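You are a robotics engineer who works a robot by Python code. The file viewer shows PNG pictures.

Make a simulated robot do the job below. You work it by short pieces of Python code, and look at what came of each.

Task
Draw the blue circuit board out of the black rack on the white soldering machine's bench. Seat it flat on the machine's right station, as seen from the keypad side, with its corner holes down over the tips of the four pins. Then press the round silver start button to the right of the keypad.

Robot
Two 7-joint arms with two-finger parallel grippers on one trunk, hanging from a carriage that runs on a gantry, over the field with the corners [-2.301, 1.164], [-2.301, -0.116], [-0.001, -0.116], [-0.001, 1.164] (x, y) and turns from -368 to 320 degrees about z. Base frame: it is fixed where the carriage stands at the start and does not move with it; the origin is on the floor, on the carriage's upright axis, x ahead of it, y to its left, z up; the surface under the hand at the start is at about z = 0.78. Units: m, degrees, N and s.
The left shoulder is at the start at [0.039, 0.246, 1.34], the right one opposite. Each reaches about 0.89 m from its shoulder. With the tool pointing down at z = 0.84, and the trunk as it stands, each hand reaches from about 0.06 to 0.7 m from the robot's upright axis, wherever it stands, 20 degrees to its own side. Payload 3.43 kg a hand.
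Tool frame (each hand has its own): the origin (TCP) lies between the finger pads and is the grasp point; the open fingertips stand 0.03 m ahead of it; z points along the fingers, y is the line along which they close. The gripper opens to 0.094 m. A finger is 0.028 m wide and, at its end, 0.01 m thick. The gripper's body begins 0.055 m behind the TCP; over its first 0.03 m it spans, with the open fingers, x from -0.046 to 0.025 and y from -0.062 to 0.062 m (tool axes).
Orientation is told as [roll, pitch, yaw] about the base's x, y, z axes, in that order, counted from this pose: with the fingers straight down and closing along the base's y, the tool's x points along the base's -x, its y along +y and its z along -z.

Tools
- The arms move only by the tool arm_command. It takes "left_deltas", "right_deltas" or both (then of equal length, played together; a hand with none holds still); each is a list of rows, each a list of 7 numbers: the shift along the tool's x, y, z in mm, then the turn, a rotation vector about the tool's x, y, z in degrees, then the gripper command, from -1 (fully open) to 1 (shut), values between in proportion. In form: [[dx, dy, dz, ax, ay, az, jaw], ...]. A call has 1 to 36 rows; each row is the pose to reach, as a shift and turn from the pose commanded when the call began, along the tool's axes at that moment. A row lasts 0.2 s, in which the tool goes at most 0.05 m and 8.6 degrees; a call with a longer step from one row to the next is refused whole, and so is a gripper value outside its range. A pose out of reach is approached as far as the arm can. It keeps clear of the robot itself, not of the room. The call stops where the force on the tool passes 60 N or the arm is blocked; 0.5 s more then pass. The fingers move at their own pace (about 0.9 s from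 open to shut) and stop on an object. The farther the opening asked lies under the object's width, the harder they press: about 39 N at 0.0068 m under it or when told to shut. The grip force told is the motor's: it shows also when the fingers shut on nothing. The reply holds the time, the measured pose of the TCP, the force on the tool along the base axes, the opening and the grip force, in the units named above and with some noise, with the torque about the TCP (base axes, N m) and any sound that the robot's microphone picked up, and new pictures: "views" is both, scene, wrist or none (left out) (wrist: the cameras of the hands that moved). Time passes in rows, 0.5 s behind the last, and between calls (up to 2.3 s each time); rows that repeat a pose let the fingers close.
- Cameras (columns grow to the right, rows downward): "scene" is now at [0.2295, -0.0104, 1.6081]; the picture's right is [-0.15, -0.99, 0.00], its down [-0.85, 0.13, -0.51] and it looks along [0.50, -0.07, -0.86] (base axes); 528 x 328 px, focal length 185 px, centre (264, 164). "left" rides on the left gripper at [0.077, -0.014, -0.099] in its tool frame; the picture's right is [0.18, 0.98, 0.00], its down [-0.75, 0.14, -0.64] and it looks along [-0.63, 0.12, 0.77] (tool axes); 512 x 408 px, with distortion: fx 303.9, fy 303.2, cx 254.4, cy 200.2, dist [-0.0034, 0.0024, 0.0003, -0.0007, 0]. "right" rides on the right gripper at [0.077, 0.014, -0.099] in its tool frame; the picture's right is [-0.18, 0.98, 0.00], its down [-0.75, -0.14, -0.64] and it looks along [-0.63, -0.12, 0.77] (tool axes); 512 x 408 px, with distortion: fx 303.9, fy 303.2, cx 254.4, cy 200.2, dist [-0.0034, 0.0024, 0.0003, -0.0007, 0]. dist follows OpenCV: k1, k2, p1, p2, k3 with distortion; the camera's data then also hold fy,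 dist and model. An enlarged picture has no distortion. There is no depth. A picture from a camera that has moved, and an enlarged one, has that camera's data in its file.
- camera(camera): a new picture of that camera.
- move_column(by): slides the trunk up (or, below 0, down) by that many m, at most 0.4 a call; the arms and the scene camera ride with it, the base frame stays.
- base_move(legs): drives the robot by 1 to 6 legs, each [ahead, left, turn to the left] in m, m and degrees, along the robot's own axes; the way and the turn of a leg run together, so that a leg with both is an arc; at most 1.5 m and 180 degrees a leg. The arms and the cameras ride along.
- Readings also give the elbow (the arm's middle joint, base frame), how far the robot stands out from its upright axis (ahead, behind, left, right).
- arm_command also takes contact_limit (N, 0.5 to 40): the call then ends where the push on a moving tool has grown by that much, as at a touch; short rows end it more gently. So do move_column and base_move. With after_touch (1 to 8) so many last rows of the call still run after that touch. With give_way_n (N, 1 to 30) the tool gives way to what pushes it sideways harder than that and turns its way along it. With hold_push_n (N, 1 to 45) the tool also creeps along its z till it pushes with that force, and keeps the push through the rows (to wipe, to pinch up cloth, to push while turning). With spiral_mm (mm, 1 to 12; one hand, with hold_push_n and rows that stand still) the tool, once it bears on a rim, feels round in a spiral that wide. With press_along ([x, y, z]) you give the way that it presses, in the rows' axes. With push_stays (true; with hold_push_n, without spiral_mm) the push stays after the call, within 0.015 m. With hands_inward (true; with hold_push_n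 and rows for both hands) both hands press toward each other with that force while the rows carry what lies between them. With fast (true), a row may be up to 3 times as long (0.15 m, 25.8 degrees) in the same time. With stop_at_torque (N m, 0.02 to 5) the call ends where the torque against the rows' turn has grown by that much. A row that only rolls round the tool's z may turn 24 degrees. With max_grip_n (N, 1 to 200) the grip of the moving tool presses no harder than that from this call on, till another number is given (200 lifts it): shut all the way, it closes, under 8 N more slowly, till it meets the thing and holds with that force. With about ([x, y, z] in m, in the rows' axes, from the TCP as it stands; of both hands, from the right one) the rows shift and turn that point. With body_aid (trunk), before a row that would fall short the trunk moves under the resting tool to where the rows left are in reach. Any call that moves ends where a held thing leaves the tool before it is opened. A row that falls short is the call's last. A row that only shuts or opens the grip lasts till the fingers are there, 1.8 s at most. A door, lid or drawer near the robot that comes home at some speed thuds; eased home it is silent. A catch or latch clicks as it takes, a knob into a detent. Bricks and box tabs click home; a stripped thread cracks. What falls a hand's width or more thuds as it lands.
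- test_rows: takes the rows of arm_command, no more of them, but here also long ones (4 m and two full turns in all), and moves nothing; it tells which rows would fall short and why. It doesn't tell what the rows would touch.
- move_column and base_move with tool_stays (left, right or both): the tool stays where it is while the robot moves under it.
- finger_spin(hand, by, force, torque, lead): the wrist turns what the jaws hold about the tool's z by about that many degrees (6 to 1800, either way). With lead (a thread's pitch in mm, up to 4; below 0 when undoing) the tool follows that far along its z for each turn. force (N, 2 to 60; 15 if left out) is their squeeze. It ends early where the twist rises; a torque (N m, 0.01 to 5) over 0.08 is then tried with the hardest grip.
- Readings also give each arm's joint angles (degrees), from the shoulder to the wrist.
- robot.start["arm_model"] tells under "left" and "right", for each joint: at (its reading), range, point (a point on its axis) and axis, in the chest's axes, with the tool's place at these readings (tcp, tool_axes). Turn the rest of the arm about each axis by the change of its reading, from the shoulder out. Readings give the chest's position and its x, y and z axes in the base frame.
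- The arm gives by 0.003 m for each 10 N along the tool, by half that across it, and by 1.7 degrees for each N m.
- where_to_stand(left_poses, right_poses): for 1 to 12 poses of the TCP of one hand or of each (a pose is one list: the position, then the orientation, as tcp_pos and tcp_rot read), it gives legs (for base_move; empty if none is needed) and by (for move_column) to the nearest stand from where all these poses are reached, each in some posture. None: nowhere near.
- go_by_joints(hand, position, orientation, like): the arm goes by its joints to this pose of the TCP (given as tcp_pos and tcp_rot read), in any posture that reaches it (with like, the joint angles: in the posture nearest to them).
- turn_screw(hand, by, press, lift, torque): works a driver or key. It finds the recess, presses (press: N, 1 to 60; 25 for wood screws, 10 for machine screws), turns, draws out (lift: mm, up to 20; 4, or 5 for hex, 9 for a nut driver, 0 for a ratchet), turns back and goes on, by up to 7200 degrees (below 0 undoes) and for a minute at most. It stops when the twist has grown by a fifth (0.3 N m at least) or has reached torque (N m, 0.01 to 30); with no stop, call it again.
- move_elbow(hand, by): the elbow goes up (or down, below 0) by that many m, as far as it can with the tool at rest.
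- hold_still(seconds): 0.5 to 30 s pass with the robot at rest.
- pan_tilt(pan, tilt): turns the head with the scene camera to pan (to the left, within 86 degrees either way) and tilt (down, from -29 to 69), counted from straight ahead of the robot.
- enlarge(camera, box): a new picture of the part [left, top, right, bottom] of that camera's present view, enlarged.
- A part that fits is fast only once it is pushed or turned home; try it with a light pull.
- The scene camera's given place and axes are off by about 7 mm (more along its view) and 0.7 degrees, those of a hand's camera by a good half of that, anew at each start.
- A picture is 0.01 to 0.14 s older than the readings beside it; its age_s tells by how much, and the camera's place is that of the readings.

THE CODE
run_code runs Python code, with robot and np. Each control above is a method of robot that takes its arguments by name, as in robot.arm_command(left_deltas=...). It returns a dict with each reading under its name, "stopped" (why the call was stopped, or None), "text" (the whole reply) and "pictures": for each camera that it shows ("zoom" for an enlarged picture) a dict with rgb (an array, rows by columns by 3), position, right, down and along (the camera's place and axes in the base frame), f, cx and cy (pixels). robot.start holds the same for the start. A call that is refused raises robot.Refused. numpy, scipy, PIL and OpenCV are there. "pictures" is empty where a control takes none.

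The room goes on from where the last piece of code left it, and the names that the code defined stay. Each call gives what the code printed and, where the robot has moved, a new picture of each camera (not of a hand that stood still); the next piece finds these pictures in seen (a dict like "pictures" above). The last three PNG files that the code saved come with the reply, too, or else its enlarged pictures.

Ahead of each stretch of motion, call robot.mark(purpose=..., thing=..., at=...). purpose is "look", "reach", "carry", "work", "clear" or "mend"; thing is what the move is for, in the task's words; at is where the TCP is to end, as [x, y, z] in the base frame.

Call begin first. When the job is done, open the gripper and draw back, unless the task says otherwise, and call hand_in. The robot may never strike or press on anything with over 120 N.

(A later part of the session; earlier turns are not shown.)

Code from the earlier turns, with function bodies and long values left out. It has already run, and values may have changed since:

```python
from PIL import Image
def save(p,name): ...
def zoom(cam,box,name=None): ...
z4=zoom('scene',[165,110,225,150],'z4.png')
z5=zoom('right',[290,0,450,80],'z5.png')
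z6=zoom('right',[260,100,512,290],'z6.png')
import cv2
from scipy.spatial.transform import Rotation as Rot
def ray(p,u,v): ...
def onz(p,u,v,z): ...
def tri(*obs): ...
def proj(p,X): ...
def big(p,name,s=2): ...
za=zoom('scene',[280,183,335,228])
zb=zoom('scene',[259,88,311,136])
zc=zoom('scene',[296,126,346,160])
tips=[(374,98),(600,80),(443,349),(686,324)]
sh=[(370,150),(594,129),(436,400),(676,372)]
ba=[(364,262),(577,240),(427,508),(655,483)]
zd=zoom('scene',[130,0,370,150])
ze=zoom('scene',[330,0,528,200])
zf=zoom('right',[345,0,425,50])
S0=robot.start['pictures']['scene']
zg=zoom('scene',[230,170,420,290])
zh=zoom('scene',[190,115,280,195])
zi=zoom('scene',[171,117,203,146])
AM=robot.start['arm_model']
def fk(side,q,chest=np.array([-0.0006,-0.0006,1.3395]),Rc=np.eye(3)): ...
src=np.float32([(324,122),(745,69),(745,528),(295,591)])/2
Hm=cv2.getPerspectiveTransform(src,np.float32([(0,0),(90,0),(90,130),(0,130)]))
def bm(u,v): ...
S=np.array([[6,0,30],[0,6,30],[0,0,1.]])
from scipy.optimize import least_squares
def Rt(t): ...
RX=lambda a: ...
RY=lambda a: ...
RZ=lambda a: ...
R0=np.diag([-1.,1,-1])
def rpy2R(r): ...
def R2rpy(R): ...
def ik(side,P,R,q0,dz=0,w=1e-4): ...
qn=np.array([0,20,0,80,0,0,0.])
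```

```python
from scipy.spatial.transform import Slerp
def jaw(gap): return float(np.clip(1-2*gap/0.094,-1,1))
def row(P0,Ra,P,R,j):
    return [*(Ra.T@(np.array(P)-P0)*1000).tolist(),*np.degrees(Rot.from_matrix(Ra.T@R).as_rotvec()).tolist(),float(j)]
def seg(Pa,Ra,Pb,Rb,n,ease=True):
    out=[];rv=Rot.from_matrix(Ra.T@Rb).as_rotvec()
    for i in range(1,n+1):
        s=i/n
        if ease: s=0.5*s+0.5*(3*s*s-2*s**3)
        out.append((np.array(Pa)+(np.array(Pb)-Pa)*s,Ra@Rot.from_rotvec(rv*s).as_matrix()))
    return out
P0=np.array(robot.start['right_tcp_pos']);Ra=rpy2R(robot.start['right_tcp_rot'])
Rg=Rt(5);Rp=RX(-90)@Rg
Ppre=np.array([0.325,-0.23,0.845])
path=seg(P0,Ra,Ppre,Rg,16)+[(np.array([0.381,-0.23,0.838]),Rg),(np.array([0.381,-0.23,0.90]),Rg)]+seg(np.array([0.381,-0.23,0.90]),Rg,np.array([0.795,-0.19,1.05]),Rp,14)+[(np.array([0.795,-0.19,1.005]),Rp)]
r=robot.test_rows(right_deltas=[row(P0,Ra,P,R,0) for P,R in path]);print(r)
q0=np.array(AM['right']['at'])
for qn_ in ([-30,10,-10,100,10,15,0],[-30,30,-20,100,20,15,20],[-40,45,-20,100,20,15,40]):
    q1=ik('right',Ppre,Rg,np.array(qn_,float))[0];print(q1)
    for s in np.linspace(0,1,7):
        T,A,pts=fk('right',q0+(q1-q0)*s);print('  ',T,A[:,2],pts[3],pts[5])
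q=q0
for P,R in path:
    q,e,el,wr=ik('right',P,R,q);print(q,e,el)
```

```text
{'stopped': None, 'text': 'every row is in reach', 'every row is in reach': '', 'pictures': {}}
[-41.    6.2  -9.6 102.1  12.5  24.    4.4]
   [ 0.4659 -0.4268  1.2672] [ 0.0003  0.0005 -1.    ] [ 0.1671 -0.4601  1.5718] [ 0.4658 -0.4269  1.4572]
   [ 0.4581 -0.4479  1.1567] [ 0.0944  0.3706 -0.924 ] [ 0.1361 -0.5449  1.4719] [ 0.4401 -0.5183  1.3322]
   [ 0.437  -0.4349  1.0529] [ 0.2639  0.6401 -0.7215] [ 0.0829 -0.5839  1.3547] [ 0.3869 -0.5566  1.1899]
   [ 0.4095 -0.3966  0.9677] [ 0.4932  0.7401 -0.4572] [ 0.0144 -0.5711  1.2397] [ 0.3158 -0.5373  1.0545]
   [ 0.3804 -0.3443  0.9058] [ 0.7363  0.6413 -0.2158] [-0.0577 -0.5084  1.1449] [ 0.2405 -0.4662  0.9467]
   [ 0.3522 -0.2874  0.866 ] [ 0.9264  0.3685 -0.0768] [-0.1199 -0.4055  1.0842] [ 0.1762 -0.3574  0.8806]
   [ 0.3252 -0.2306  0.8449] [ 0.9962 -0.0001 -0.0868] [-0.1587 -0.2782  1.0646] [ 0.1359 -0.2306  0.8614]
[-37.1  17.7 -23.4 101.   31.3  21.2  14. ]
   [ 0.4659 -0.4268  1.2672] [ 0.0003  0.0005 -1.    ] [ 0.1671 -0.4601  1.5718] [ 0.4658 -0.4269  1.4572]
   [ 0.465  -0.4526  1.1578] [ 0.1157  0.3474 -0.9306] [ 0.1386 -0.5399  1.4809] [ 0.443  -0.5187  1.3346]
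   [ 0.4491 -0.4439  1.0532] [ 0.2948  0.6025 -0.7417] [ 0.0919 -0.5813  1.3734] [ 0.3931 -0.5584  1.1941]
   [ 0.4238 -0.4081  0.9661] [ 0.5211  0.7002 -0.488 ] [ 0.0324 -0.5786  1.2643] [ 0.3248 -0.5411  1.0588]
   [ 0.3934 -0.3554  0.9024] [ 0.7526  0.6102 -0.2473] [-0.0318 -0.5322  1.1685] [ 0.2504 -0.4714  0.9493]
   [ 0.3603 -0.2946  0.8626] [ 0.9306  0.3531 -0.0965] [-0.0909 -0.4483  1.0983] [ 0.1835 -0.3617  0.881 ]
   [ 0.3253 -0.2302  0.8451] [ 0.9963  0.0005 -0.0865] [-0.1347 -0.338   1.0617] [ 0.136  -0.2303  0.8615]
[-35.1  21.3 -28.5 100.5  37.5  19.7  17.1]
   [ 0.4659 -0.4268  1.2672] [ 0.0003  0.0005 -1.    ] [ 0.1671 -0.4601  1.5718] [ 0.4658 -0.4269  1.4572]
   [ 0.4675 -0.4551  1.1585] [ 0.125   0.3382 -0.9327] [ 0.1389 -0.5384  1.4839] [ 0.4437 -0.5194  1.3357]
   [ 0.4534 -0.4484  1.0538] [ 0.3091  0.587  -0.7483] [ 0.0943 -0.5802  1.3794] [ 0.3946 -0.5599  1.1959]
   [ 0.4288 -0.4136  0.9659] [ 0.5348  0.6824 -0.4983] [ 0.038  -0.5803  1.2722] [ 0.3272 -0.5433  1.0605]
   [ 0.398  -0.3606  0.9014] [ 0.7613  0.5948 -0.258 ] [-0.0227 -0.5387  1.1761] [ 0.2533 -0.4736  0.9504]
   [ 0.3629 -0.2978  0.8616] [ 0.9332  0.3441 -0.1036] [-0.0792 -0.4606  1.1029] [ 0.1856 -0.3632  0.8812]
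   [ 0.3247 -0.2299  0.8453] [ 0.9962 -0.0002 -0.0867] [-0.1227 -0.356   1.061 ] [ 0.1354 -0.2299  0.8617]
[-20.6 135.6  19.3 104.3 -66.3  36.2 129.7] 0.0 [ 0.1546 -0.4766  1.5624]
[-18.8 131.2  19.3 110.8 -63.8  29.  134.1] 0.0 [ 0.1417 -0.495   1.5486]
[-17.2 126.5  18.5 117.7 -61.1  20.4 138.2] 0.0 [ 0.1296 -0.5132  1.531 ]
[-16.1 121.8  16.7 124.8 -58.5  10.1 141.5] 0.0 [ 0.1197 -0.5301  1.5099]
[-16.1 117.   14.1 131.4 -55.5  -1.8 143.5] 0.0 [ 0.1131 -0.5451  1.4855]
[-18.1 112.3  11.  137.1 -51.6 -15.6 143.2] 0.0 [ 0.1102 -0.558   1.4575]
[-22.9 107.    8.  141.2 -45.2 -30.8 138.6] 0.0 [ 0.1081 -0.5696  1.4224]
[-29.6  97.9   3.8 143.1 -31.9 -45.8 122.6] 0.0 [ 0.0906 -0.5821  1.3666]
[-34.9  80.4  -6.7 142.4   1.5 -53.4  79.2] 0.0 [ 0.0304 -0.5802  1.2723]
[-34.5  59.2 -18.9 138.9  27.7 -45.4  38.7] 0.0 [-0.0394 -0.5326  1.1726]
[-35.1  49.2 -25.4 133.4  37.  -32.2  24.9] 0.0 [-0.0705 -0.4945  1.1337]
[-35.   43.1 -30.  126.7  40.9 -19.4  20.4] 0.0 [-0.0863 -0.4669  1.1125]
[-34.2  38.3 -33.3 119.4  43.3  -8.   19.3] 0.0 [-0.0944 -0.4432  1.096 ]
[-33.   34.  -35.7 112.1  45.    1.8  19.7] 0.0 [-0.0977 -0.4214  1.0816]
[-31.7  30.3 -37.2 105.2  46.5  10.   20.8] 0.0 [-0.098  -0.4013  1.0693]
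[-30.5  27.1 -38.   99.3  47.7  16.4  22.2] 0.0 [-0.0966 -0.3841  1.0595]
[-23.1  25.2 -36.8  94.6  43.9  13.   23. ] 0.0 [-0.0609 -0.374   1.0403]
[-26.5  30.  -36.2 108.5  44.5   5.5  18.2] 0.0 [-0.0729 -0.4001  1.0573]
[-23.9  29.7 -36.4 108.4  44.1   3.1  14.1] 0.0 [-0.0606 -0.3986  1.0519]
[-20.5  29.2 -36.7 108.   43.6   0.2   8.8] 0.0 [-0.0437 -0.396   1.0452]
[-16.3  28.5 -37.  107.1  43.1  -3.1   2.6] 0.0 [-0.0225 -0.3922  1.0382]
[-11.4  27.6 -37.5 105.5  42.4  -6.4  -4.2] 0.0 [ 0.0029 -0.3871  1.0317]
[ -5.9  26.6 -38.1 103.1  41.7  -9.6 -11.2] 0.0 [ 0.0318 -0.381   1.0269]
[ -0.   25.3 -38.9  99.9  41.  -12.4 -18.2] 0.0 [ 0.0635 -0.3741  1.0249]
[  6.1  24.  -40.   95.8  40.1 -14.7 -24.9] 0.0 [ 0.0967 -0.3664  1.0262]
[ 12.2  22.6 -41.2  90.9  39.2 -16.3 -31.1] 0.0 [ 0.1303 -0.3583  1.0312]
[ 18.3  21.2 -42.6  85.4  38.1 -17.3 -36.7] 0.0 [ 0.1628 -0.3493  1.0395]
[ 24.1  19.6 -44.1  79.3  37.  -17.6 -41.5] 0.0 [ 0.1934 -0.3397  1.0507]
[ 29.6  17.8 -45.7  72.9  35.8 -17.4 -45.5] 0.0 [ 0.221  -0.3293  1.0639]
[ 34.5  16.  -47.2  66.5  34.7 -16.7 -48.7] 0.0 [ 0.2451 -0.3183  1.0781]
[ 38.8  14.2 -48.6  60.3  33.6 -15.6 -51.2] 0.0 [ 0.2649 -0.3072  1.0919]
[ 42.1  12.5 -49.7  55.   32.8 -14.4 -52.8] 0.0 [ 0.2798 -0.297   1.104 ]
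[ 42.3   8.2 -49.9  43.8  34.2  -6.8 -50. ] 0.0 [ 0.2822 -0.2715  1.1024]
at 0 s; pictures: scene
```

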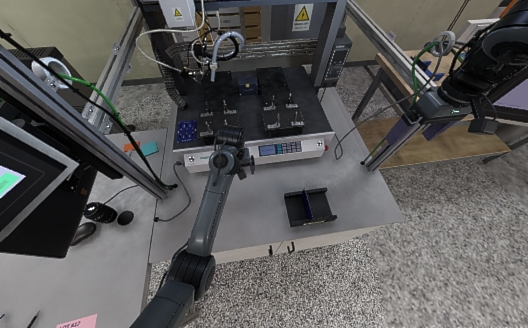

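```python
Rg=Rt(7);Rp=RX(-90)@Rg
Ppre=np.array([0.330,-0.230,0.845])
n=16
path=seg(P0,Ra,Ppre,Rg,n)
path=[(P+np.array([0.015,-0.035,0])*np.sin(np.pi*(i+1)/n),R) for i,(P,R) in enumerate(path)]
for P,R in path[8:]: print(P,P+R@np.array([0.112,0.014,-0.104]),P+R@np.array([0.097,0.014,-0.083]))
rows=[row(P0,Ra,P,R,-1+(jaw(0.034)+1)*min(1,(i+1)/12)) for i,(P,R) in enumerate(path)]
t=robot.test_rows(right_deltas=rows);print(t['text'])
if 'every row' in t['text']:
    robot.mark(purpose='reach',thing='blue circuit board in the black rack',at=Ppre.tolist())
    r=robot.arm_command(right_deltas=rows);print(r['text'])
    CP,CR=Ppre.copy(),Rg.copy()
```

```text
[ 0.4018 -0.3469  1.0234] [ 0.2495 -0.3328  1.0099] [ 0.2752 -0.3328  1.007 ]
[ 0.3906 -0.3299  0.9911] [ 0.2408 -0.3159  0.9608] [ 0.2666 -0.3159  0.9608]
[ 0.3793 -0.3123  0.9601] [ 0.2335 -0.2983  0.914 ] [ 0.2592 -0.2983  0.9167]
[ 0.3681 -0.2945  0.9309] [ 0.2277 -0.2804  0.8705] [ 0.2529 -0.2805  0.8757]
[ 0.3572 -0.2768  0.9041] [ 0.2229 -0.2628  0.8312] [ 0.2476 -0.2628  0.8387]
[ 0.3471 -0.2598  0.8805] [ 0.2191 -0.2458  0.7969] [ 0.2431 -0.2458  0.8064]
[ 0.3379 -0.244   0.8606] [ 0.2159 -0.23    0.7685] [ 0.2392 -0.23    0.7796]
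[ 0.33  -0.23   0.845] [ 0.2131 -0.216   0.7465] [ 0.2358 -0.216   0.7588]
every row is in reach
time_s: 3.8
left_tcp_pos: [0.5742, 0.0318, 1.0005]
left_tcp_rot: [0.1, 0.0, -0.1]
left_force: [-1.6, 0.1, -0.3]
left_torque: [0.01, -0.02, -0.01]
left_finger_gap: 0.0941
left_grip_force: 0.0
left_joint angles: [35.1, -12.8, -18.1, 74.1, 1.0, -111.2, 21.1]
left_elbow: [0.2523, 0.1633, 1.0878]
right_tcp_pos: [0.3301, -0.2292, 0.8437]
right_tcp_rot: [0.8, -82.9, -0.4]
right_force: [-0.3, -1.7, 0.5]
right_torque: [-0.02, 0.01, -0.01]
right_finger_gap: 0.0342
right_grip_force: 0.1
right_joint angles: [-18.9, 36.1, -56.9, 98.1, 62.8, 6.1, 29.4]
right_elbow: [-0.0417, -0.4245, 1.0606]
right joints allow a turn about the tool's z of: [180.0, -210.0]
trunk travel left (down, up): [-0.493, 0.288]
robot x, y, heading: [-0.0024, -0.0005, 0.2]
stands out: [0.626, 0.11, 0.315, 0.507]
chest position: [-0.0006, -0.0006, 1.3398]
chest axes: [[1.0, 0.0, 0.0], [0.0, 1.0, -0.0001], [0.0, 0.0001, 1.0]]
head pan, tilt: [-8.4, 59.4]
at 4 s; pictures: scene, right
```

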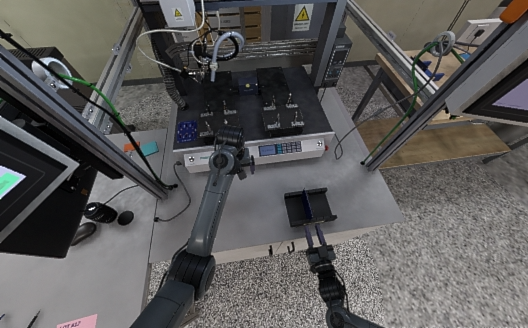

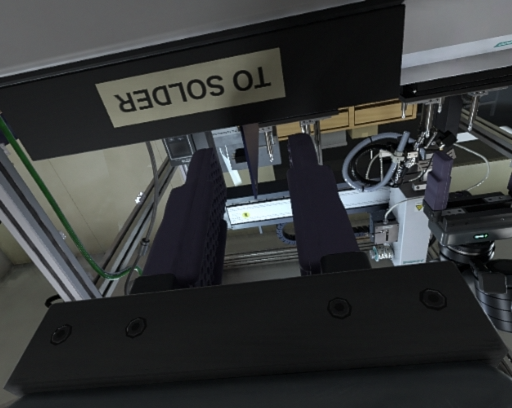

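```python
r1=r
def info(z): print({a:b for a,b in z.items() if a!='rgb'}, z['rgb'].shape)
def bigg(p,name,s=2,g=0.6):
    a=(255*(p['rgb']/255.)**g).astype(np.uint8)
    im=Image.fromarray(a); im.resize((im.width*s,im.height*s),Image.LANCZOS).save(name)
a1=zoom('right',[170,90,340,225]); bigg(a1,'a1.png')
a2=zoom('scene',[280,185,350,255]); bigg(a2,'a2.png')
a3=zoom('right',[232,112,332,204]); bigg(a3,'a3.png')
for z in (a1,a2,a3,seen['right']): info(z)
```

```text
{'position': array([ 0.2228, -0.2143,  0.7791]), 'right': array([0.0196, 0.9828, 0.1836]), 'down': array([-0.5446, -0.1435,  0.8263]), 'along': array([ 0.8384, -0.1162,  0.5324]), 'f': 914.7, 'cx': 253.8, 'cy': 333.7, 'age_s': 0.02} (410, 512, 3)
{'position': array([ 0.2295, -0.0104,  1.6085]), 'right': array([-0.1454, -0.9894,  0.0001]), 'down': array([-0.8518,  0.1251, -0.5087]), 'along': array([ 0.5032, -0.074 , -0.861 ]), 'f': 866.6, 'cx': 25.0, 'cy': -98.4, 'age_s': 0.025} (328, 528, 3)
{'position': array([ 0.2228, -0.2143,  0.7791]), 'right': array([0.0196, 0.9828, 0.1836]), 'down': array([-0.5446, -0.1435,  0.8263]), 'along': array([ 0.8384, -0.1162,  0.5324]), 'f': 1347.7, 'cx': 133.2, 'cy': 392.5, 'age_s': 0.02} (410, 512, 3)
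{'position': array([ 0.2228, -0.2143,  0.7791]), 'right': array([0.0196, 0.9828, 0.1836]), 'down': array([-0.5446, -0.1435,  0.8263]), 'along': array([ 0.8384, -0.1162,  0.5324]), 'f': 303.9, 'cx': 254.4, 'cy': 200.2, 'fy': 303.2, 'dist': array([-0.0034,  0.0024,  0.0003, -0.0007,  0.    ]), 'model': 'radial', 'age_s': 0.02} (408, 512, 3)
at 4 s; pictures: a1.png, a2.png, a3.png
```

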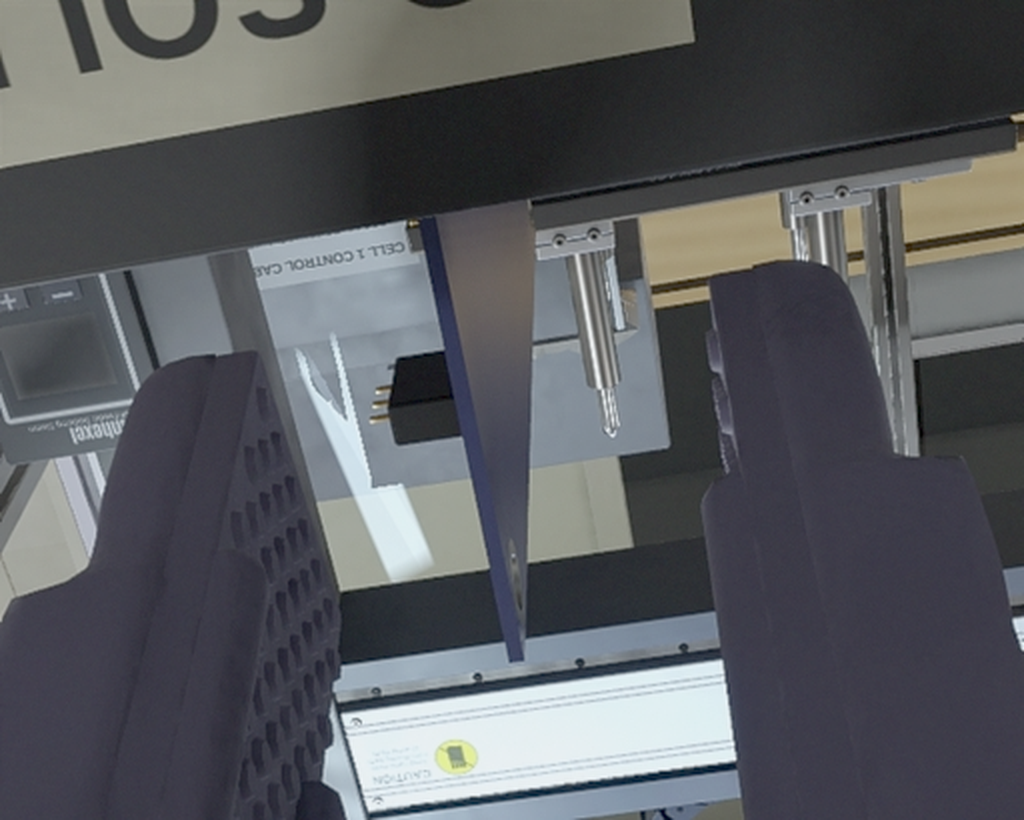

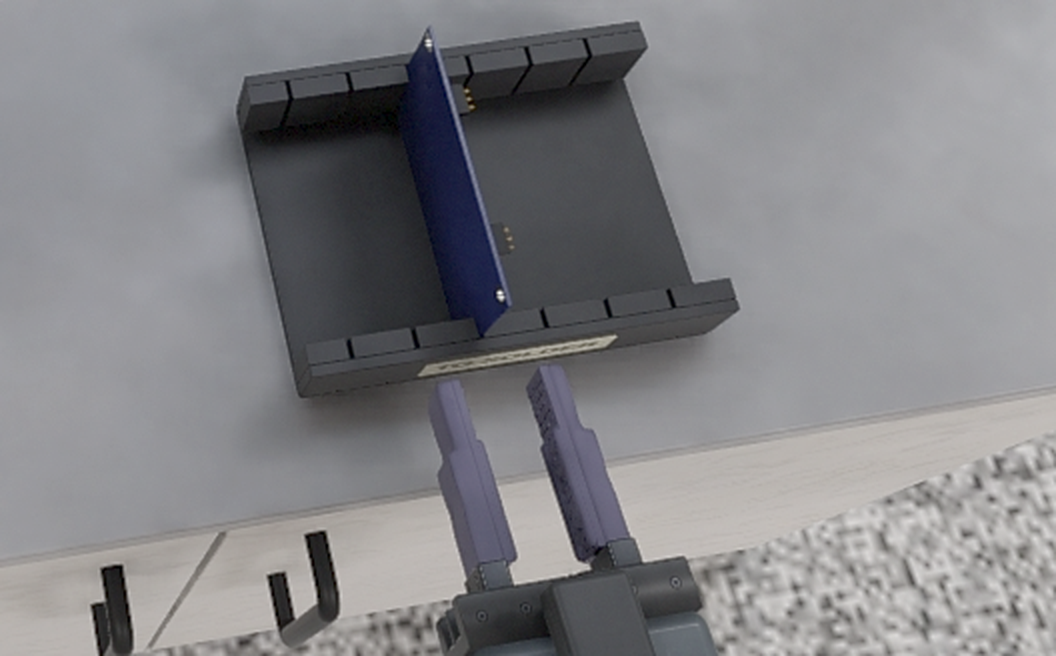

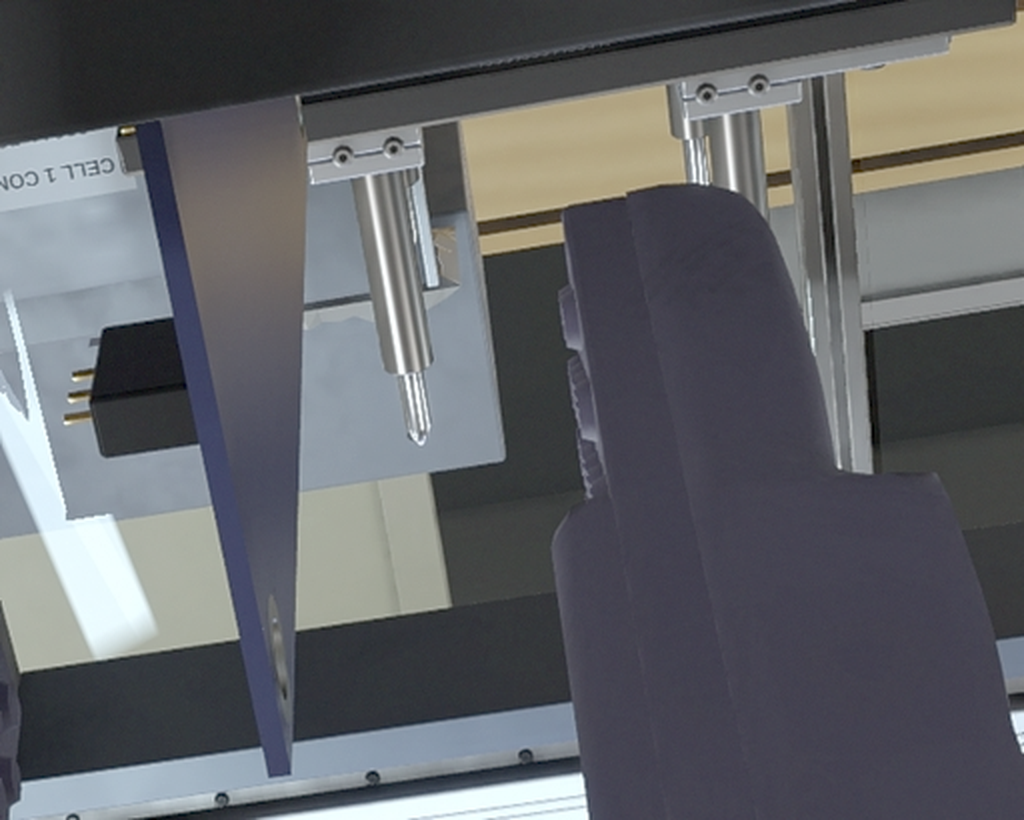

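```python
# camera mount in the tool frame (nominal), used to get the tool pose from a hand picture
def camR(p):
    M=np.array([p['right'],p['down'],p['along']]).T;U,_,V=np.linalg.svd(M);return U@V
pr0=robot.start['pictures']['right'];pr1=seen['right']
for p,rr in ((pr0,robot.start),(pr1,r1)):
    Rr=rpy2R(rr['right_tcp_rot']);print(Rr.T@(p['position']-np.array(rr['right_tcp_pos'])),(Rr.T@camR(p)).T.ravel())
a4=zoom('right',[0,0,420,200]); bigg(a4,'a4.png')
bigg(z5,'z5b.png');bigg(z6,'z6b.png',g=0.8)
print(tri((a2,255,152.5),(a3,139.5,388)),tri((zb,343,162),(a3,209,222.5)),tri((zb,338,186),(a3,204.5,184)))
print(tri((a2,264,191.5),(a1,129,175.5)))
```

```text
[ 0.0769  0.0133 -0.098 ] [-0.1833  0.9831 -0.0034 -0.7532 -0.1427 -0.6421 -0.6317 -0.1151  0.7666]
[ 0.0774  0.0155 -0.0984] [-0.1838  0.983   0.0037 -0.7528 -0.1383 -0.6436 -0.6321 -0.121   0.7654]
(array([ 0.386 , -0.2317,  0.8804]), [0.00433614548921928, 0.00433614548921926]) (array([ 0.7883, -0.2361,  1.0506]), [0.005015931951143285, 0.00501593195114334]) (array([ 0.7877, -0.2354,  1.0311]), [0.0046917835717485805, 0.004691783571748576])
(array([ 0.3625, -0.244 ,  0.8324]), [0.004118966041114826, 0.004118966041114825])
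at 4 s; pictures: a4.png, z5b.png, z6b.png
```

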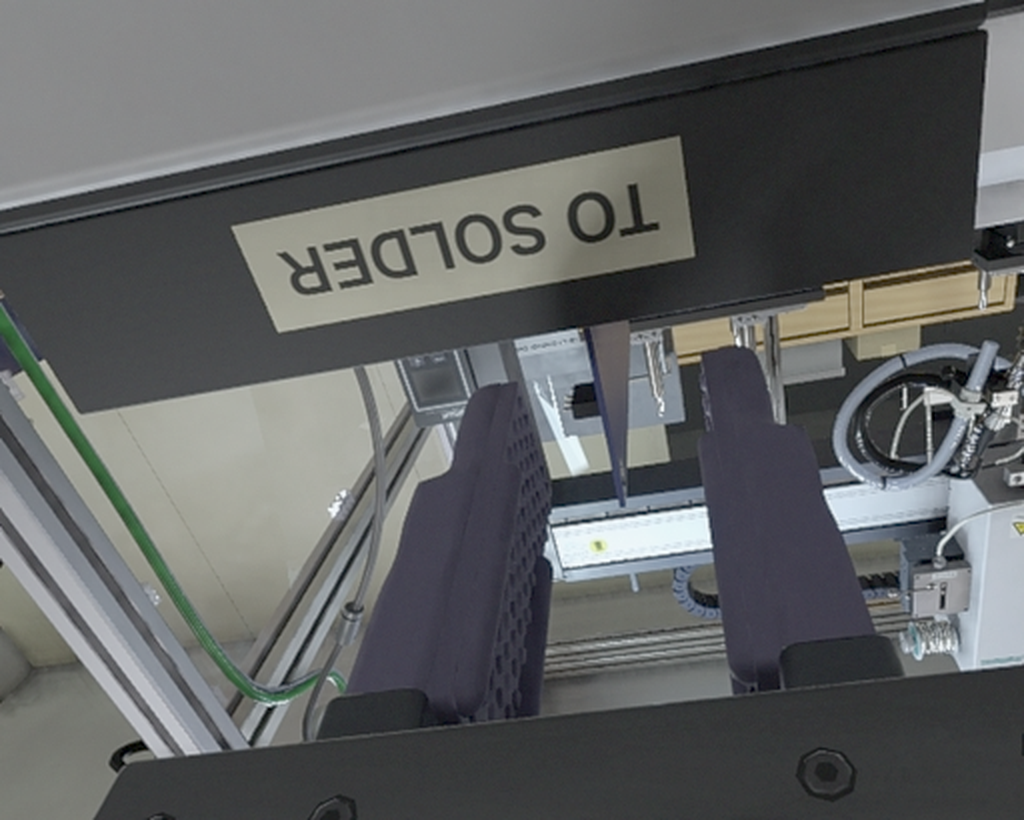

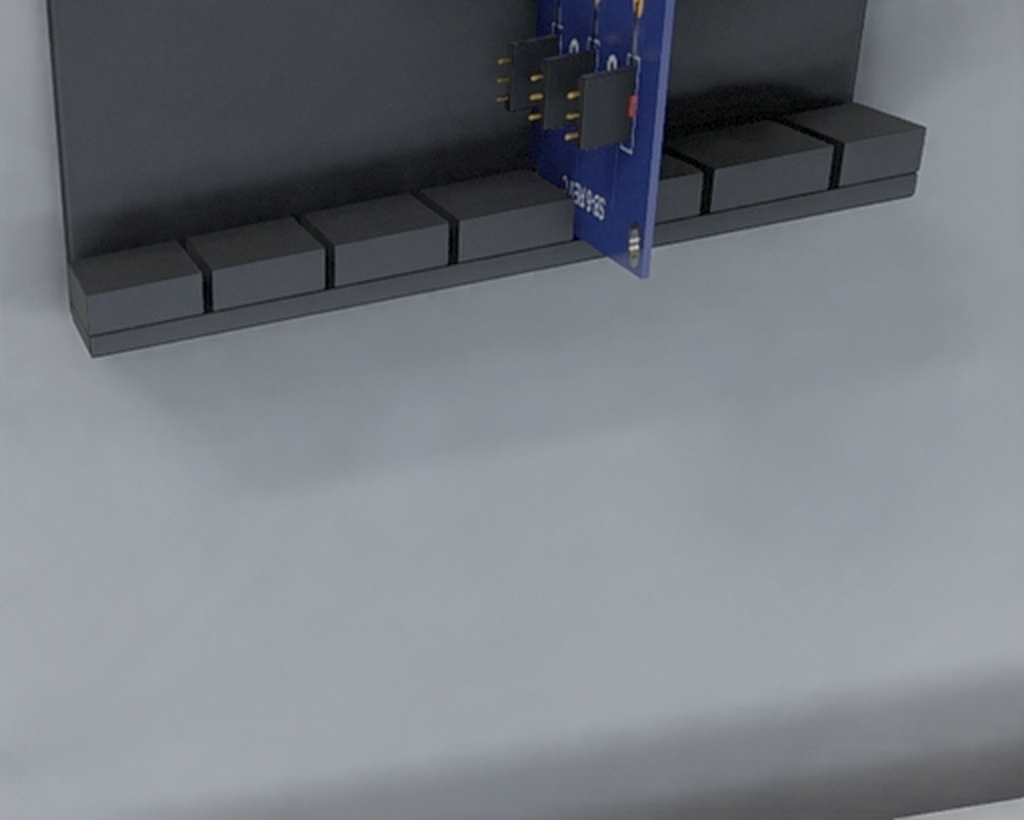

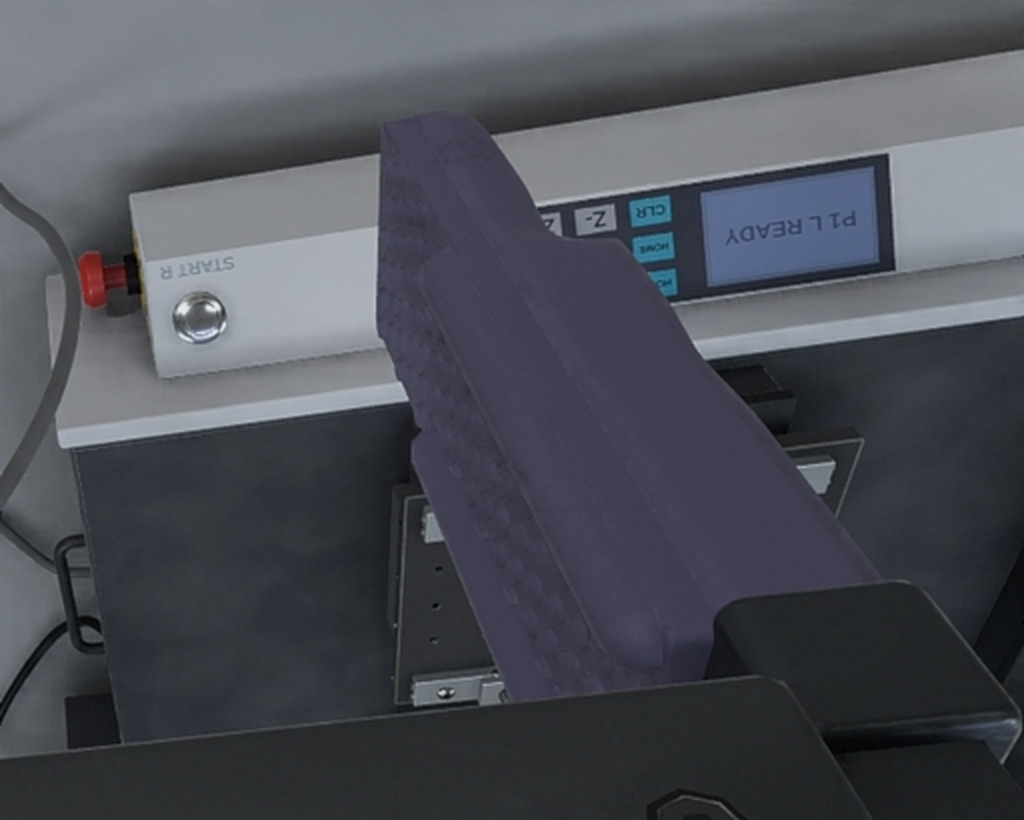

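```python
MC=np.array([0.077,0.014,-0.099]); 
MR=camR(dict(right=[-0.1833,0.983,0],down=[-0.753,-0.1405,-0.6428],along=[-0.6319,-0.118,0.766]))
def toolpose(p):
    R=camR(p)@MR.T; return p['position']-R@MC,R
OBS=[]
def ob(name,cam,p,u,v,s=2,sig=1.0): OBS.append((name,cam,p,(u+0.5)/s-0.5,(v+0.5)/s-0.5,sig))
for n_,L in dict(
 bn=[('s',a2,510,305),('s',za,608,503),('r1',a3,279,776)],
 bf=[('s',za,484,69),('r0',zf,587,542)],
 rFR=[('s',za,808,62),('r0',z5,93,357)], rFL=[('s',za,197,149),('r0',z5,913,196)],
 rNR=[('s',za,966,510),('r1',a4,81,414)], rNL=[('s',za,291,616),('r1',a4,972,261)],
 rNLb=[('s',a2,302,397),('r1',a4,986,2)],
 lab1=[('s',za,479,595),('r1',a4,695,256)],lab2=[('s',za,777,549),('r1',a4,278,333)],lab3=[('s',za,765,570),('r1',a4,231,226)],lab4=[('s',za,465,616),('r1',a4,680,136)],
 tNR=[('s',zb,686,324),('r1',a3,418,445)], sNR=[('s',zb,676,372),('r1',a3,408,366)],
 sc1=[('s',zb,643,512),('r1',a3,394,147)],sc2=[('s',zb,675,509),('r1',a3,343,156)],sc3=[('s',zb,415,537),('r1',a3,758,85)],sc4=[('s',zb,447,534),('r1',a3,707,94)],
 plNL=[('s',zb,262,578),('r0',z6,864,438),('r1',a3,1016,24)],plNR=[('s',zb,807,517),('r0',z6,406,497)],plFR=[('s',zb,704,222),('r0',z6,395,704)],
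 scFR=[('s',zb,655,238),('r0',z6,446,692)],
 btn=[('s',zc,507,342),('r0',z6,200,317)],pan1=[('s',zc,578,235),('r0',z6,159,377)],pan2=[('s',zc,600,449),('r0',z6,146,263)],pan3=[('s',zc,531,586),('r0',z6,130,194)],
 top1=[('s',zc,796,139),('r0',z6,57,430)],
 kp1=[('s',zh,718,256),('r0',z6,895,270)],kp2=[('s',zh,728,342),('r0',z6,888,154)],
 f1=[('s',a2,528,383),('r1',a1,258,351)],
 ).items():
    for c,p,u,v in L: ob(n_,c,p,u,v)
def solve(OBS,extra=None,verbose=True):
    names=list(dict.fromkeys(o[0] for o in OBS));cams=list(dict.fromkeys(o[1] for o in OBS))
    X0=[INIT[n] if n in INIT else tri(*[(o[2],o[3],o[4]) for o in OBS if o[0]==n])[0] for n in names]
    CRs=[camR(o[2]) for o in OBS]
    def unpack(x):
        E={'s':x[0:6],'r':x[6:12]};D={c:x[12+6*i:18+6*i] for i,c in enumerate(cams)}
        k=12+6*len(cams);return E,D,{n:x[k+3*i:k+3*i+3] for i,n in enumerate(names)}
    def f(x):
        E,D,X=unpack(x);res=[]
        RE={c:Rot.from_rotvec((E[c[0]]+D[c])[3:]).as_matrix() for c in cams}
        for (n,c,p,u,v,sg),Rc in zip(OBS,CRs):
            e=E[c[0]]+D[c];d=RE[c].T@(Rc.T@(X[n]-p['position'])-e[:3])
            res+=[(p['cx']+p['f']*d[0]/d[2]-u)/sg,(p['cy']+p['f']*d[1]/d[2]-v)/sg]
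        res+=list(E['s']/np.array([.005,.005,.008,.01,.01,.01]))+list(E['r']/np.array([.003,.003,.004,.006,.006,.006]))
        for c in cams: res+=list(D[c]/(np.array([.0007]*3+[.002]*3) if c[0]=='r' else np.array([.0002]*3+[.0002]*3)))
        if extra: res+=list(extra(X))
        return np.array(res)
    s=least_squares(f,np.r_[np.zeros(12+6*len(cams)),np.ravel(X0)],x_scale=0.001)
    E,D,X=unpack(s.x)
    if verbose:
        print('cost',s.cost,E,D)
        for n in names: print(n,X[n],[ (o[1],s.fun[2*i:2*i+2].round(1).tolist()) for i,o in enumerate(OBS) if o[0]==n])
        if extra: print('extra',np.round(extra(X),1))
    return E,D,X
ob('f2','r1',a1,709,278);ob('f3','s',a2,541,367);ob('f4','s',a2,459,380);ob('f2_0','r0',z6,383,125)
for n_,uv in zip(('tFL','tFR','tNL'),tips): ob(n_,'s',zb,*uv)
T1,TR1=toolpose(a1);T0,TR0=toolpose(z6);print(T1,R2rpy(TR1))
INIT=dict(f2=T1+TR1@[.01,.017,.03],f3=T1+TR1@[-.01,-.017,.03],f4=T1+TR1@[-.01,.017,.03],f2_0=T0+TR0@[.01,.047,.03],tFL=[.92,-.16,1.04],tFR=[.92,-.24,1.04],tNL=[.8,-.16,1.04])
def ex1(X):
    a,b,c,d=[TR1.T@(X[k]-T1) for k in('f1','f2','f3','f4')];e=TR0.T@(X['f2_0']-T0)
    s=.0005
    r=[(a[1]+b[1])/s,(c[1]+d[1])/s,(a[1]-c[1])/s,(b[1]-.0171)/.001,(e[1]-b[1]-.0299)/s,(a[0]-b[0])/s,(a[0]+c[0])/s,(c[0]-d[0])/s,(e[0]-b[0])/s]+[(k[2]-a[2])/s for k in (b,c,d,e)]+[(a[2]-.03)/.001]
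    for grp in (('bn','bf'),('rFR','rFL','rNR','rNL'),('plNL','plNR','plFR'),('tNR','tNL','tFR','tFL'),('lab1','lab2'),('lab3','lab4')):
        r+=[(X[k][2]-X[grp[0]][2])/.0003 for k in grp[1:]]
    r+=list((X['tNR']-X['sNR'])[:2]/.0002)
    return r
E,D,X=solve(OBS,ex1)
print(np.linalg.norm(X['bn']-X['bf']),X['tFR']-X['tNR'],X['tNL']-X['tNR'],X['tFL']-X['tNL'],[TR1.T@(X[k]-T1) for k in('f1','f2','f3','f4','bn','bf')])
```

```text
[ 0.3306 -0.2281  0.8433] [  0.7629 -82.9157  -0.5797]
cost 22.007184287675233 {'s': array([-0.0014,  0.0004, -0.0114,  0.0008,  0.0064, -0.0002]), 'r': array([ 0.    , -0.004 , -0.0031,  0.0031,  0.0019, -0.0038])} {'s': array([-0.,  0., -0.,  0.,  0., -0.]), 'r1': array([ 0.0002, -0.0002, -0.0003, -0.0003, -0.0003, -0.0004]), 'r0': array([-0.0002, -0.0001,  0.0002,  0.0006,  0.0005, -0.    ])}
bn [ 0.3841 -0.2341  0.8754] [('s', [-0.3, 0.1]), ('s', [0.3, 0.0]), ('r1', [-0.0, -0.0])]
bf [ 0.5139 -0.2337  0.8754] [('s', [0.2, -0.2]), ('r0', [0.1, -0.0])]
rFR [ 0.5209 -0.3523  0.8245] [('s', [0.4, -0.0]), ('r0', [0.4, 0.1])]
rFL [ 0.5206 -0.1529  0.8245] [('s', [-0.2, -0.0]), ('r0', [-0.1, -0.1])]
rNR [ 0.3773 -0.3532  0.8244] [('s', [1.3, 0.6]), ('r1', [0.9, -0.5])]
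rNL [ 0.3778 -0.152   0.8245] [('s', [2.4, -1.2]), ('r1', [1.6, -0.6])]
rNLb [ 0.3772 -0.1538  0.7803] [('s', [-1.1, 0.7]), ('r1', [-0.4, 0.1])]
lab1 [ 0.3772 -0.208   0.8138] [('s', [-0.0, -0.1]), ('r1', [0.0, 0.1])]
lab2 [ 0.3768 -0.2987  0.8138] [('s', [1.2, 0.4]), ('r1', [0.7, -0.7])]
lab3 [ 0.3763 -0.2994  0.7916] [('s', [-2.1, -0.4]), ('r1', [-1.3, 0.5])]
lab4 [ 0.3762 -0.208   0.7914] [('s', [0.2, -0.1]), ('r1', [0.2, 0.3])]
tNR [ 0.7948 -0.2388  1.0482] [('s', [0.1, 0.1]), ('r1', [0.8, -0.1])]
sNR [ 0.7948 -0.2387  1.028 ] [('s', [0.1, -0.2]), ('r1', [-0.6, -0.0])]
sc1 [ 0.7858 -0.2334  0.9731] [('s', [-0.4, 0.1]), ('r1', [-0.2, 0.1])]
sc2 [ 0.7855 -0.2445  0.9731] [('s', [-0.3, 0.0]), ('r1', [-0.2, 0.1])]
sc3 [ 0.786  -0.1551  0.973 ] [('s', [-0.1, 0.0]), ('r1', [-0.1, 0.0])]
sc4 [ 0.7857 -0.166   0.973 ] [('s', [-0.2, 0.0]), ('r1', [-0.1, 0.0])]
plNL [ 0.7803 -0.1021  0.9673] [('s', [-0.4, 0.2]), ('r0', [-0.4, 0.1]), ('r1', [-0.0, 0.0])]
plNR [ 0.7805 -0.2908  0.9673] [('s', [0.3, 0.1]), ('r0', [0.4, 0.2])]
plFR [ 0.9271 -0.2908  0.9673] [('s', [0.1, -0.4]), ('r0', [0.1, -0.5])]
scFR [ 0.9139 -0.268   0.9739] [('s', [-0.0, 0.1]), ('r0', [-0.0, 0.1])]
btn [ 0.7266 -0.3665  0.8854] [('s', [0.0, 0.2]), ('r0', [0.0, 0.4])]
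pan1 [ 0.749  -0.3891  0.8972] [('s', [-0.0, -0.0]), ('r0', [-0.0, -0.0])]
pan2 [ 0.7018 -0.3881  0.869 ] [('s', [-0.0, -0.3]), ('r0', [-0.1, -0.6])]
pan3 [ 0.7032 -0.3891  0.8017] [('s', [0.0, 0.1]), ('r0', [0.0, 0.2])]
top1 [ 0.7524 -0.44    0.9221] [('s', [0.0, 0.1]), ('r0', [0.0, 0.2])]
kp1 [ 0.7463 -0.0622  0.8991] [('s', [-0.0, -0.3]), ('r0', [-0.0, -0.2])]
kp2 [ 0.7036 -0.0618  0.8715] [('s', [0.0, 0.1]), ('r0', [0.0, 0.0])]
f1 [ 0.359  -0.2461  0.8271] [('s', [-1.0, 1.4]), ('r1', [-0.3, 0.2])]
f2 [ 0.3589 -0.2097  0.8272] [('r1', [-0.1, 0.0])]
f3 [ 0.3619 -0.2462  0.852 ] [('s', [-1.3, -0.3])]
f4 [ 0.3618 -0.21    0.8521] [('s', [-1.0, -0.4])]
f2_0 [ 0.4527 -0.3773  1.2367] [('r0', [-0.3, 0.0])]
tFL [ 0.9134 -0.16    1.0482] [('s', [-0.0, -0.0])]
tFR [ 0.9115 -0.2372  1.0482] [('s', [-0.0, -0.0])]
tNL [ 0.7952 -0.1609  1.0482] [('s', [-0.0, -0.0])]
extra [ 0.2 -0.5  0.2  1.1  0.6 -0.1 -0.1  0.   0.1 -0.  -0.4 -0.4 -0.1  0.1
 -0.1  0.  -0.2  0.3 -0.1 -0.   0.   0.   0.   0.1 -0.3  0.  -0.3]
0.1298615447992048 [0.1167 0.0016 0.    ] [0.0003 0.0779 0.    ] [0.1182 0.0009 0.    ] [array([ 0.0125, -0.0181,  0.0301]), array([0.0125, 0.0182, 0.0301]), array([-0.0125, -0.0182,  0.0299]), array([-0.0126,  0.018 ,  0.03  ]), array([-0.0385, -0.0061,  0.0491]), array([-0.0545, -0.0061,  0.178 ])]
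at 4 s; pictures: none, as the robot has not moved
```

```python
def fix(p,c):
    e=E[c[0]]+D.get(c,0);Rc=camR(p);q=dict(p);q['position']=p['position']+Rc@e[:3];M=Rc@Rot.from_rotvec(e[3:]).as_matrix()
    q['right'],q['down'],q['along']=M.T;return q
def onpl(p,u,v,P,n,s=2):
    o,d=ray(p,(u+.5)/s-.5,(v+.5)/s-.5);n=np.array(n,float);return o+d*((np.array(P)-o)@n)/(d@n)
print('edge low',onpl(fix(a3,'r1'),148,123,X['bn'],[1,0,0]),'header',onpl(fix(a3,'r1'),188,388,[0,-0.235,0],[0,1,0]))
def go(path,jaws,**kw):
    global CP,CR
    if np.isscalar(jaws): jaws=[jaws]*len(path)
    rows=[row(CP,CR,P,R,j) for (P,R),j in zip(path,jaws)]
    r=robot.arm_command(right_deltas=rows,**kw)
    if r['stopped'] is None: CP,CR=np.array(path[-1][0]),path[-1][1].copy()
    else: CP,CR=np.array(r['right_tcp_pos']),rpy2R(r['right_tcp_rot'])
    print('\n'.join(l for l in r['text'].split('\n') if not l.startswith(('left_','stands','chest axes','head','robot x','trunk'))));print('stopped:',r['stopped'])
    return r
base=CP.copy()
path=[(base+np.array(d),Rg) for d in [(0.008,-0.003,0.004),(0.020,-0.0058,0.005),(0.033,-0.006,0.0035),(0.0436,-0.006,0.002)]]
robot.mark(purpose='reach',thing='blue circuit board, its near edge',at=path[-1][0].tolist())
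r2=go(path,jaw(0.034),contact_limit=8)
b1=zoom('right',[150,0,400,280]); bigg(b1,'b1.png')
b2=zoom('scene',[280,185,350,245]); bigg(b2,'b2.png')
print(toolpose(b1))
```

```text
edge low [ 0.3841 -0.2336  0.8269] header [ 0.3869 -0.235   0.8461]
time_s: 6.2
right_tcp_pos: [0.3741, -0.2349, 0.8466]
right_tcp_rot: [0.9, -82.9, -0.8]
right_force: [0.5, 0.0, 0.2]
right_torque: [-0.05, 0.01, -0.02]
right_finger_gap: 0.0342
right_grip_force: 0.0
right_joint angles: [-14.7, 35.7, -54.6, 96.6, 58.4, 2.8, 30.4]
right_elbow: [-0.0181, -0.4231, 1.0578]
right joints allow a turn about the tool's z of: [180.0, -210.0]
chest position: [-0.0006, -0.0006, 1.3398]
stopped: None
(array([ 0.3751, -0.2355,  0.8453]), array([[-0.1237, -0.0019,  0.9923],
       [ 0.0027,  1.    ,  0.0023],
       [-0.9923,  0.0029, -0.1237]]))
at 6 s; pictures: scene, right, b1.png, b2.png
```

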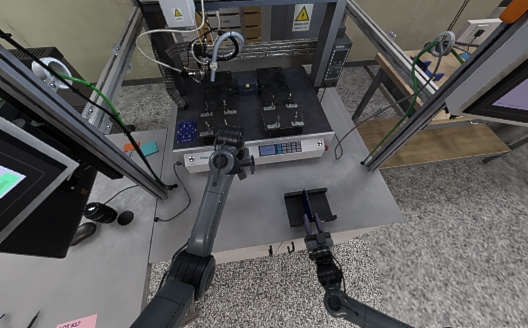

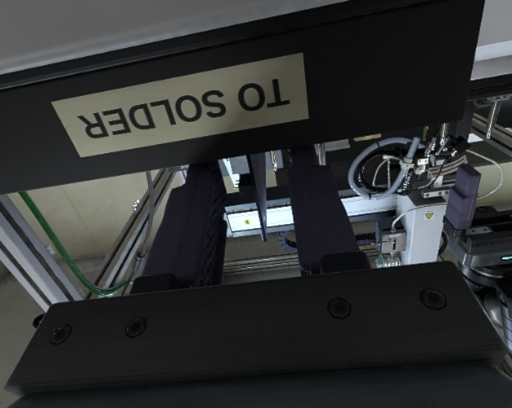

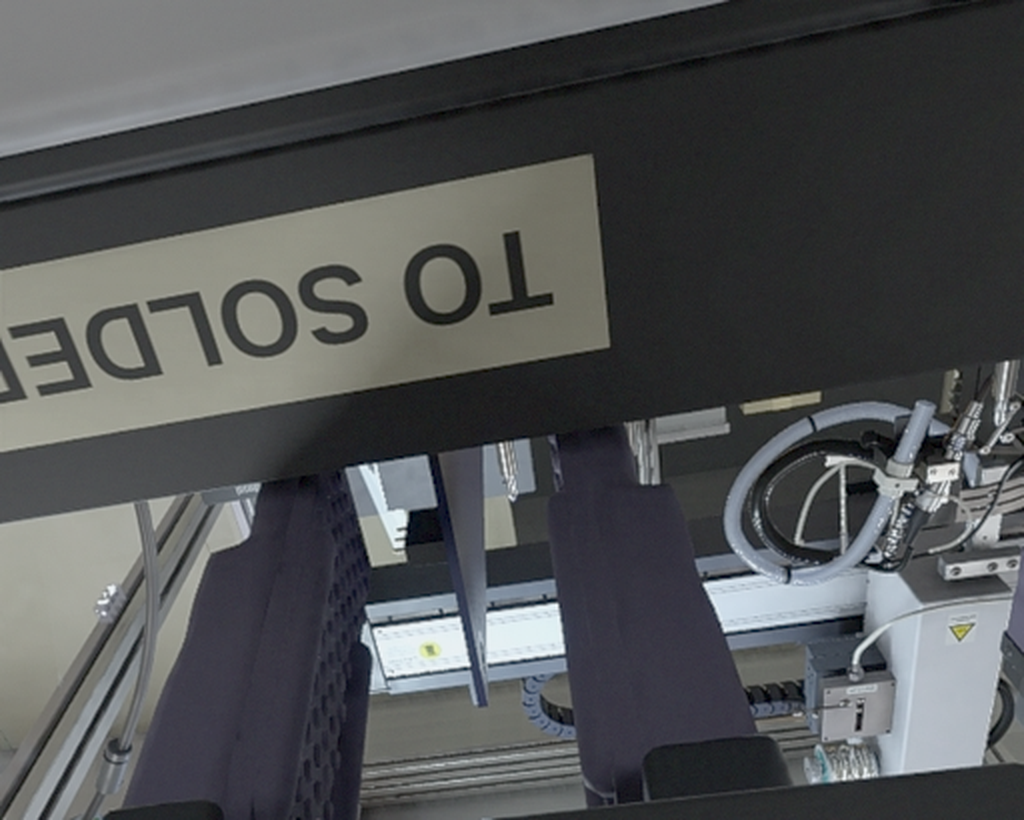

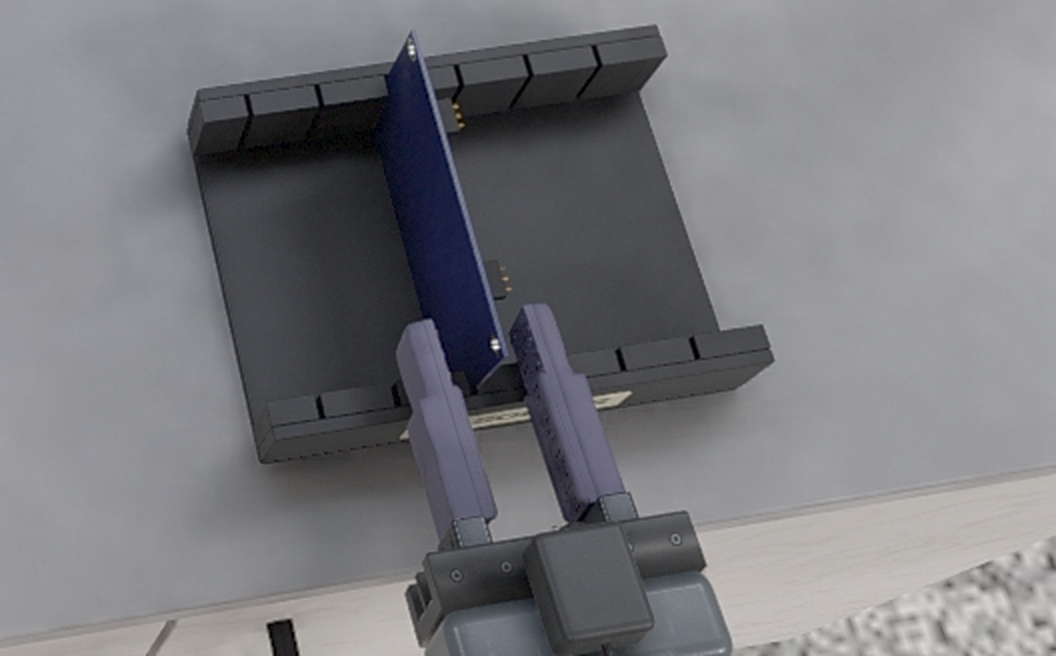

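```python
T2,TR2=toolpose(b1)
for uv in ((481,706),(434,455)):
    P=onpl(fix(b1,'r2'),*uv,X['bn'],[1,0,0]);print(P,TR2.T@(P-T2))
print(onpl(fix(b2,'s'),500,298,[0,0,0.8604],[0,0,1]),onpl(fix(b2,'s'),526,306,[0,0,0.854],[0,0,1]),onpl(fix(b2,'s'),432,319,[0,0,0.854],[0,0,1]))
print(onpl(fix(b1,'r2'),610,346,X['lab1'],[1,0,0]),X['lab1'],2*proj(fix(b1,'r2'),X['tNR']))
```

```text
[ 0.3841 -0.2361  0.8751] [-0.0307 -0.0005  0.0052]
[ 0.3841 -0.2351  0.8276] [0.0165 0.0003 0.0111]
[ 0.4087 -0.2424  0.8604] [ 0.4058 -0.2533  0.854 ] [ 0.4062 -0.2166  0.854 ]
[ 0.3772 -0.2096  0.8138] [ 0.3772 -0.208   0.8138] [514.9127 498.6198]
at 6 s; pictures: none, as the robot has not moved
```

```python
robot.mark(purpose='reach',thing='blue circuit board: close the fingers on it',at=CP.tolist())
r3=go([(CP.copy(),CR.copy())],1.0)
c0=zoom('right',[170,90,340,260]); bigg(c0,'c0.png')
if r3['right_finger_gap']<0.004 and np.linalg.norm(r3['right_force'])<12:
    base=CP.copy()
    path=[(base+np.array([0,0,d]),Rg) for d in (0.004,0.012,0.024,0.036,0.048,0.058)]
    robot.mark(purpose='work',thing='draw the blue circuit board out of the black rack',at=path[-1][0].tolist())
    r4=go(path,1.0,contact_limit=15)
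c1=zoom('right',[170,0,340,260]); bigg(c1,'c1.png')
c2=zoom('scene',[280,175,350,240]); bigg(c2,'c2.png')
```

```text
time_s: 6.9
right_tcp_pos: [0.374, -0.2349, 0.8466]
right_tcp_rot: [1.0, -82.9, -0.8]
right_force: [-0.8, -0.1, -0.8]
right_mean force: [-0.13, 0.28, 0.32]
right_torque: [0.01, -0.03, -0.01]
right_finger_gap: 0.0009
right_grip_force: 38.9
right_joint angles: [-14.7, 35.7, -54.6, 96.6, 58.5, 2.8, 30.4]
right_elbow: [-0.0181, -0.4231, 1.0578]
right joints allow a turn about the tool's z of: [180.0, -210.0]
chest position: [-0.0006, -0.0006, 1.3398]
stopped: None
time_s: 9.7
right_tcp_pos: [0.3745, -0.2361, 0.9051]
right_tcp_rot: [0.6, -82.8, -0.4]
right_force: [0.4, -0.6, 0.4]
right_torque: [-0.03, 0.02, 0.0]
right_finger_gap: 0.0008
right_grip_force: 39.2
right_joint angles: [-16.0, 41.7, -54.7, 110.0, 60.0, -3.3, 24.7]
right_elbow: [-0.0175, -0.4511, 1.0743]
right joints allow a turn about the tool's z of: [170.0, -200.0]
chest position: [-0.0006, -0.0006, 1.3391]
stopped: None
at 10 s; pictures: scene, right, c0.png, c1.png, c2.png
```

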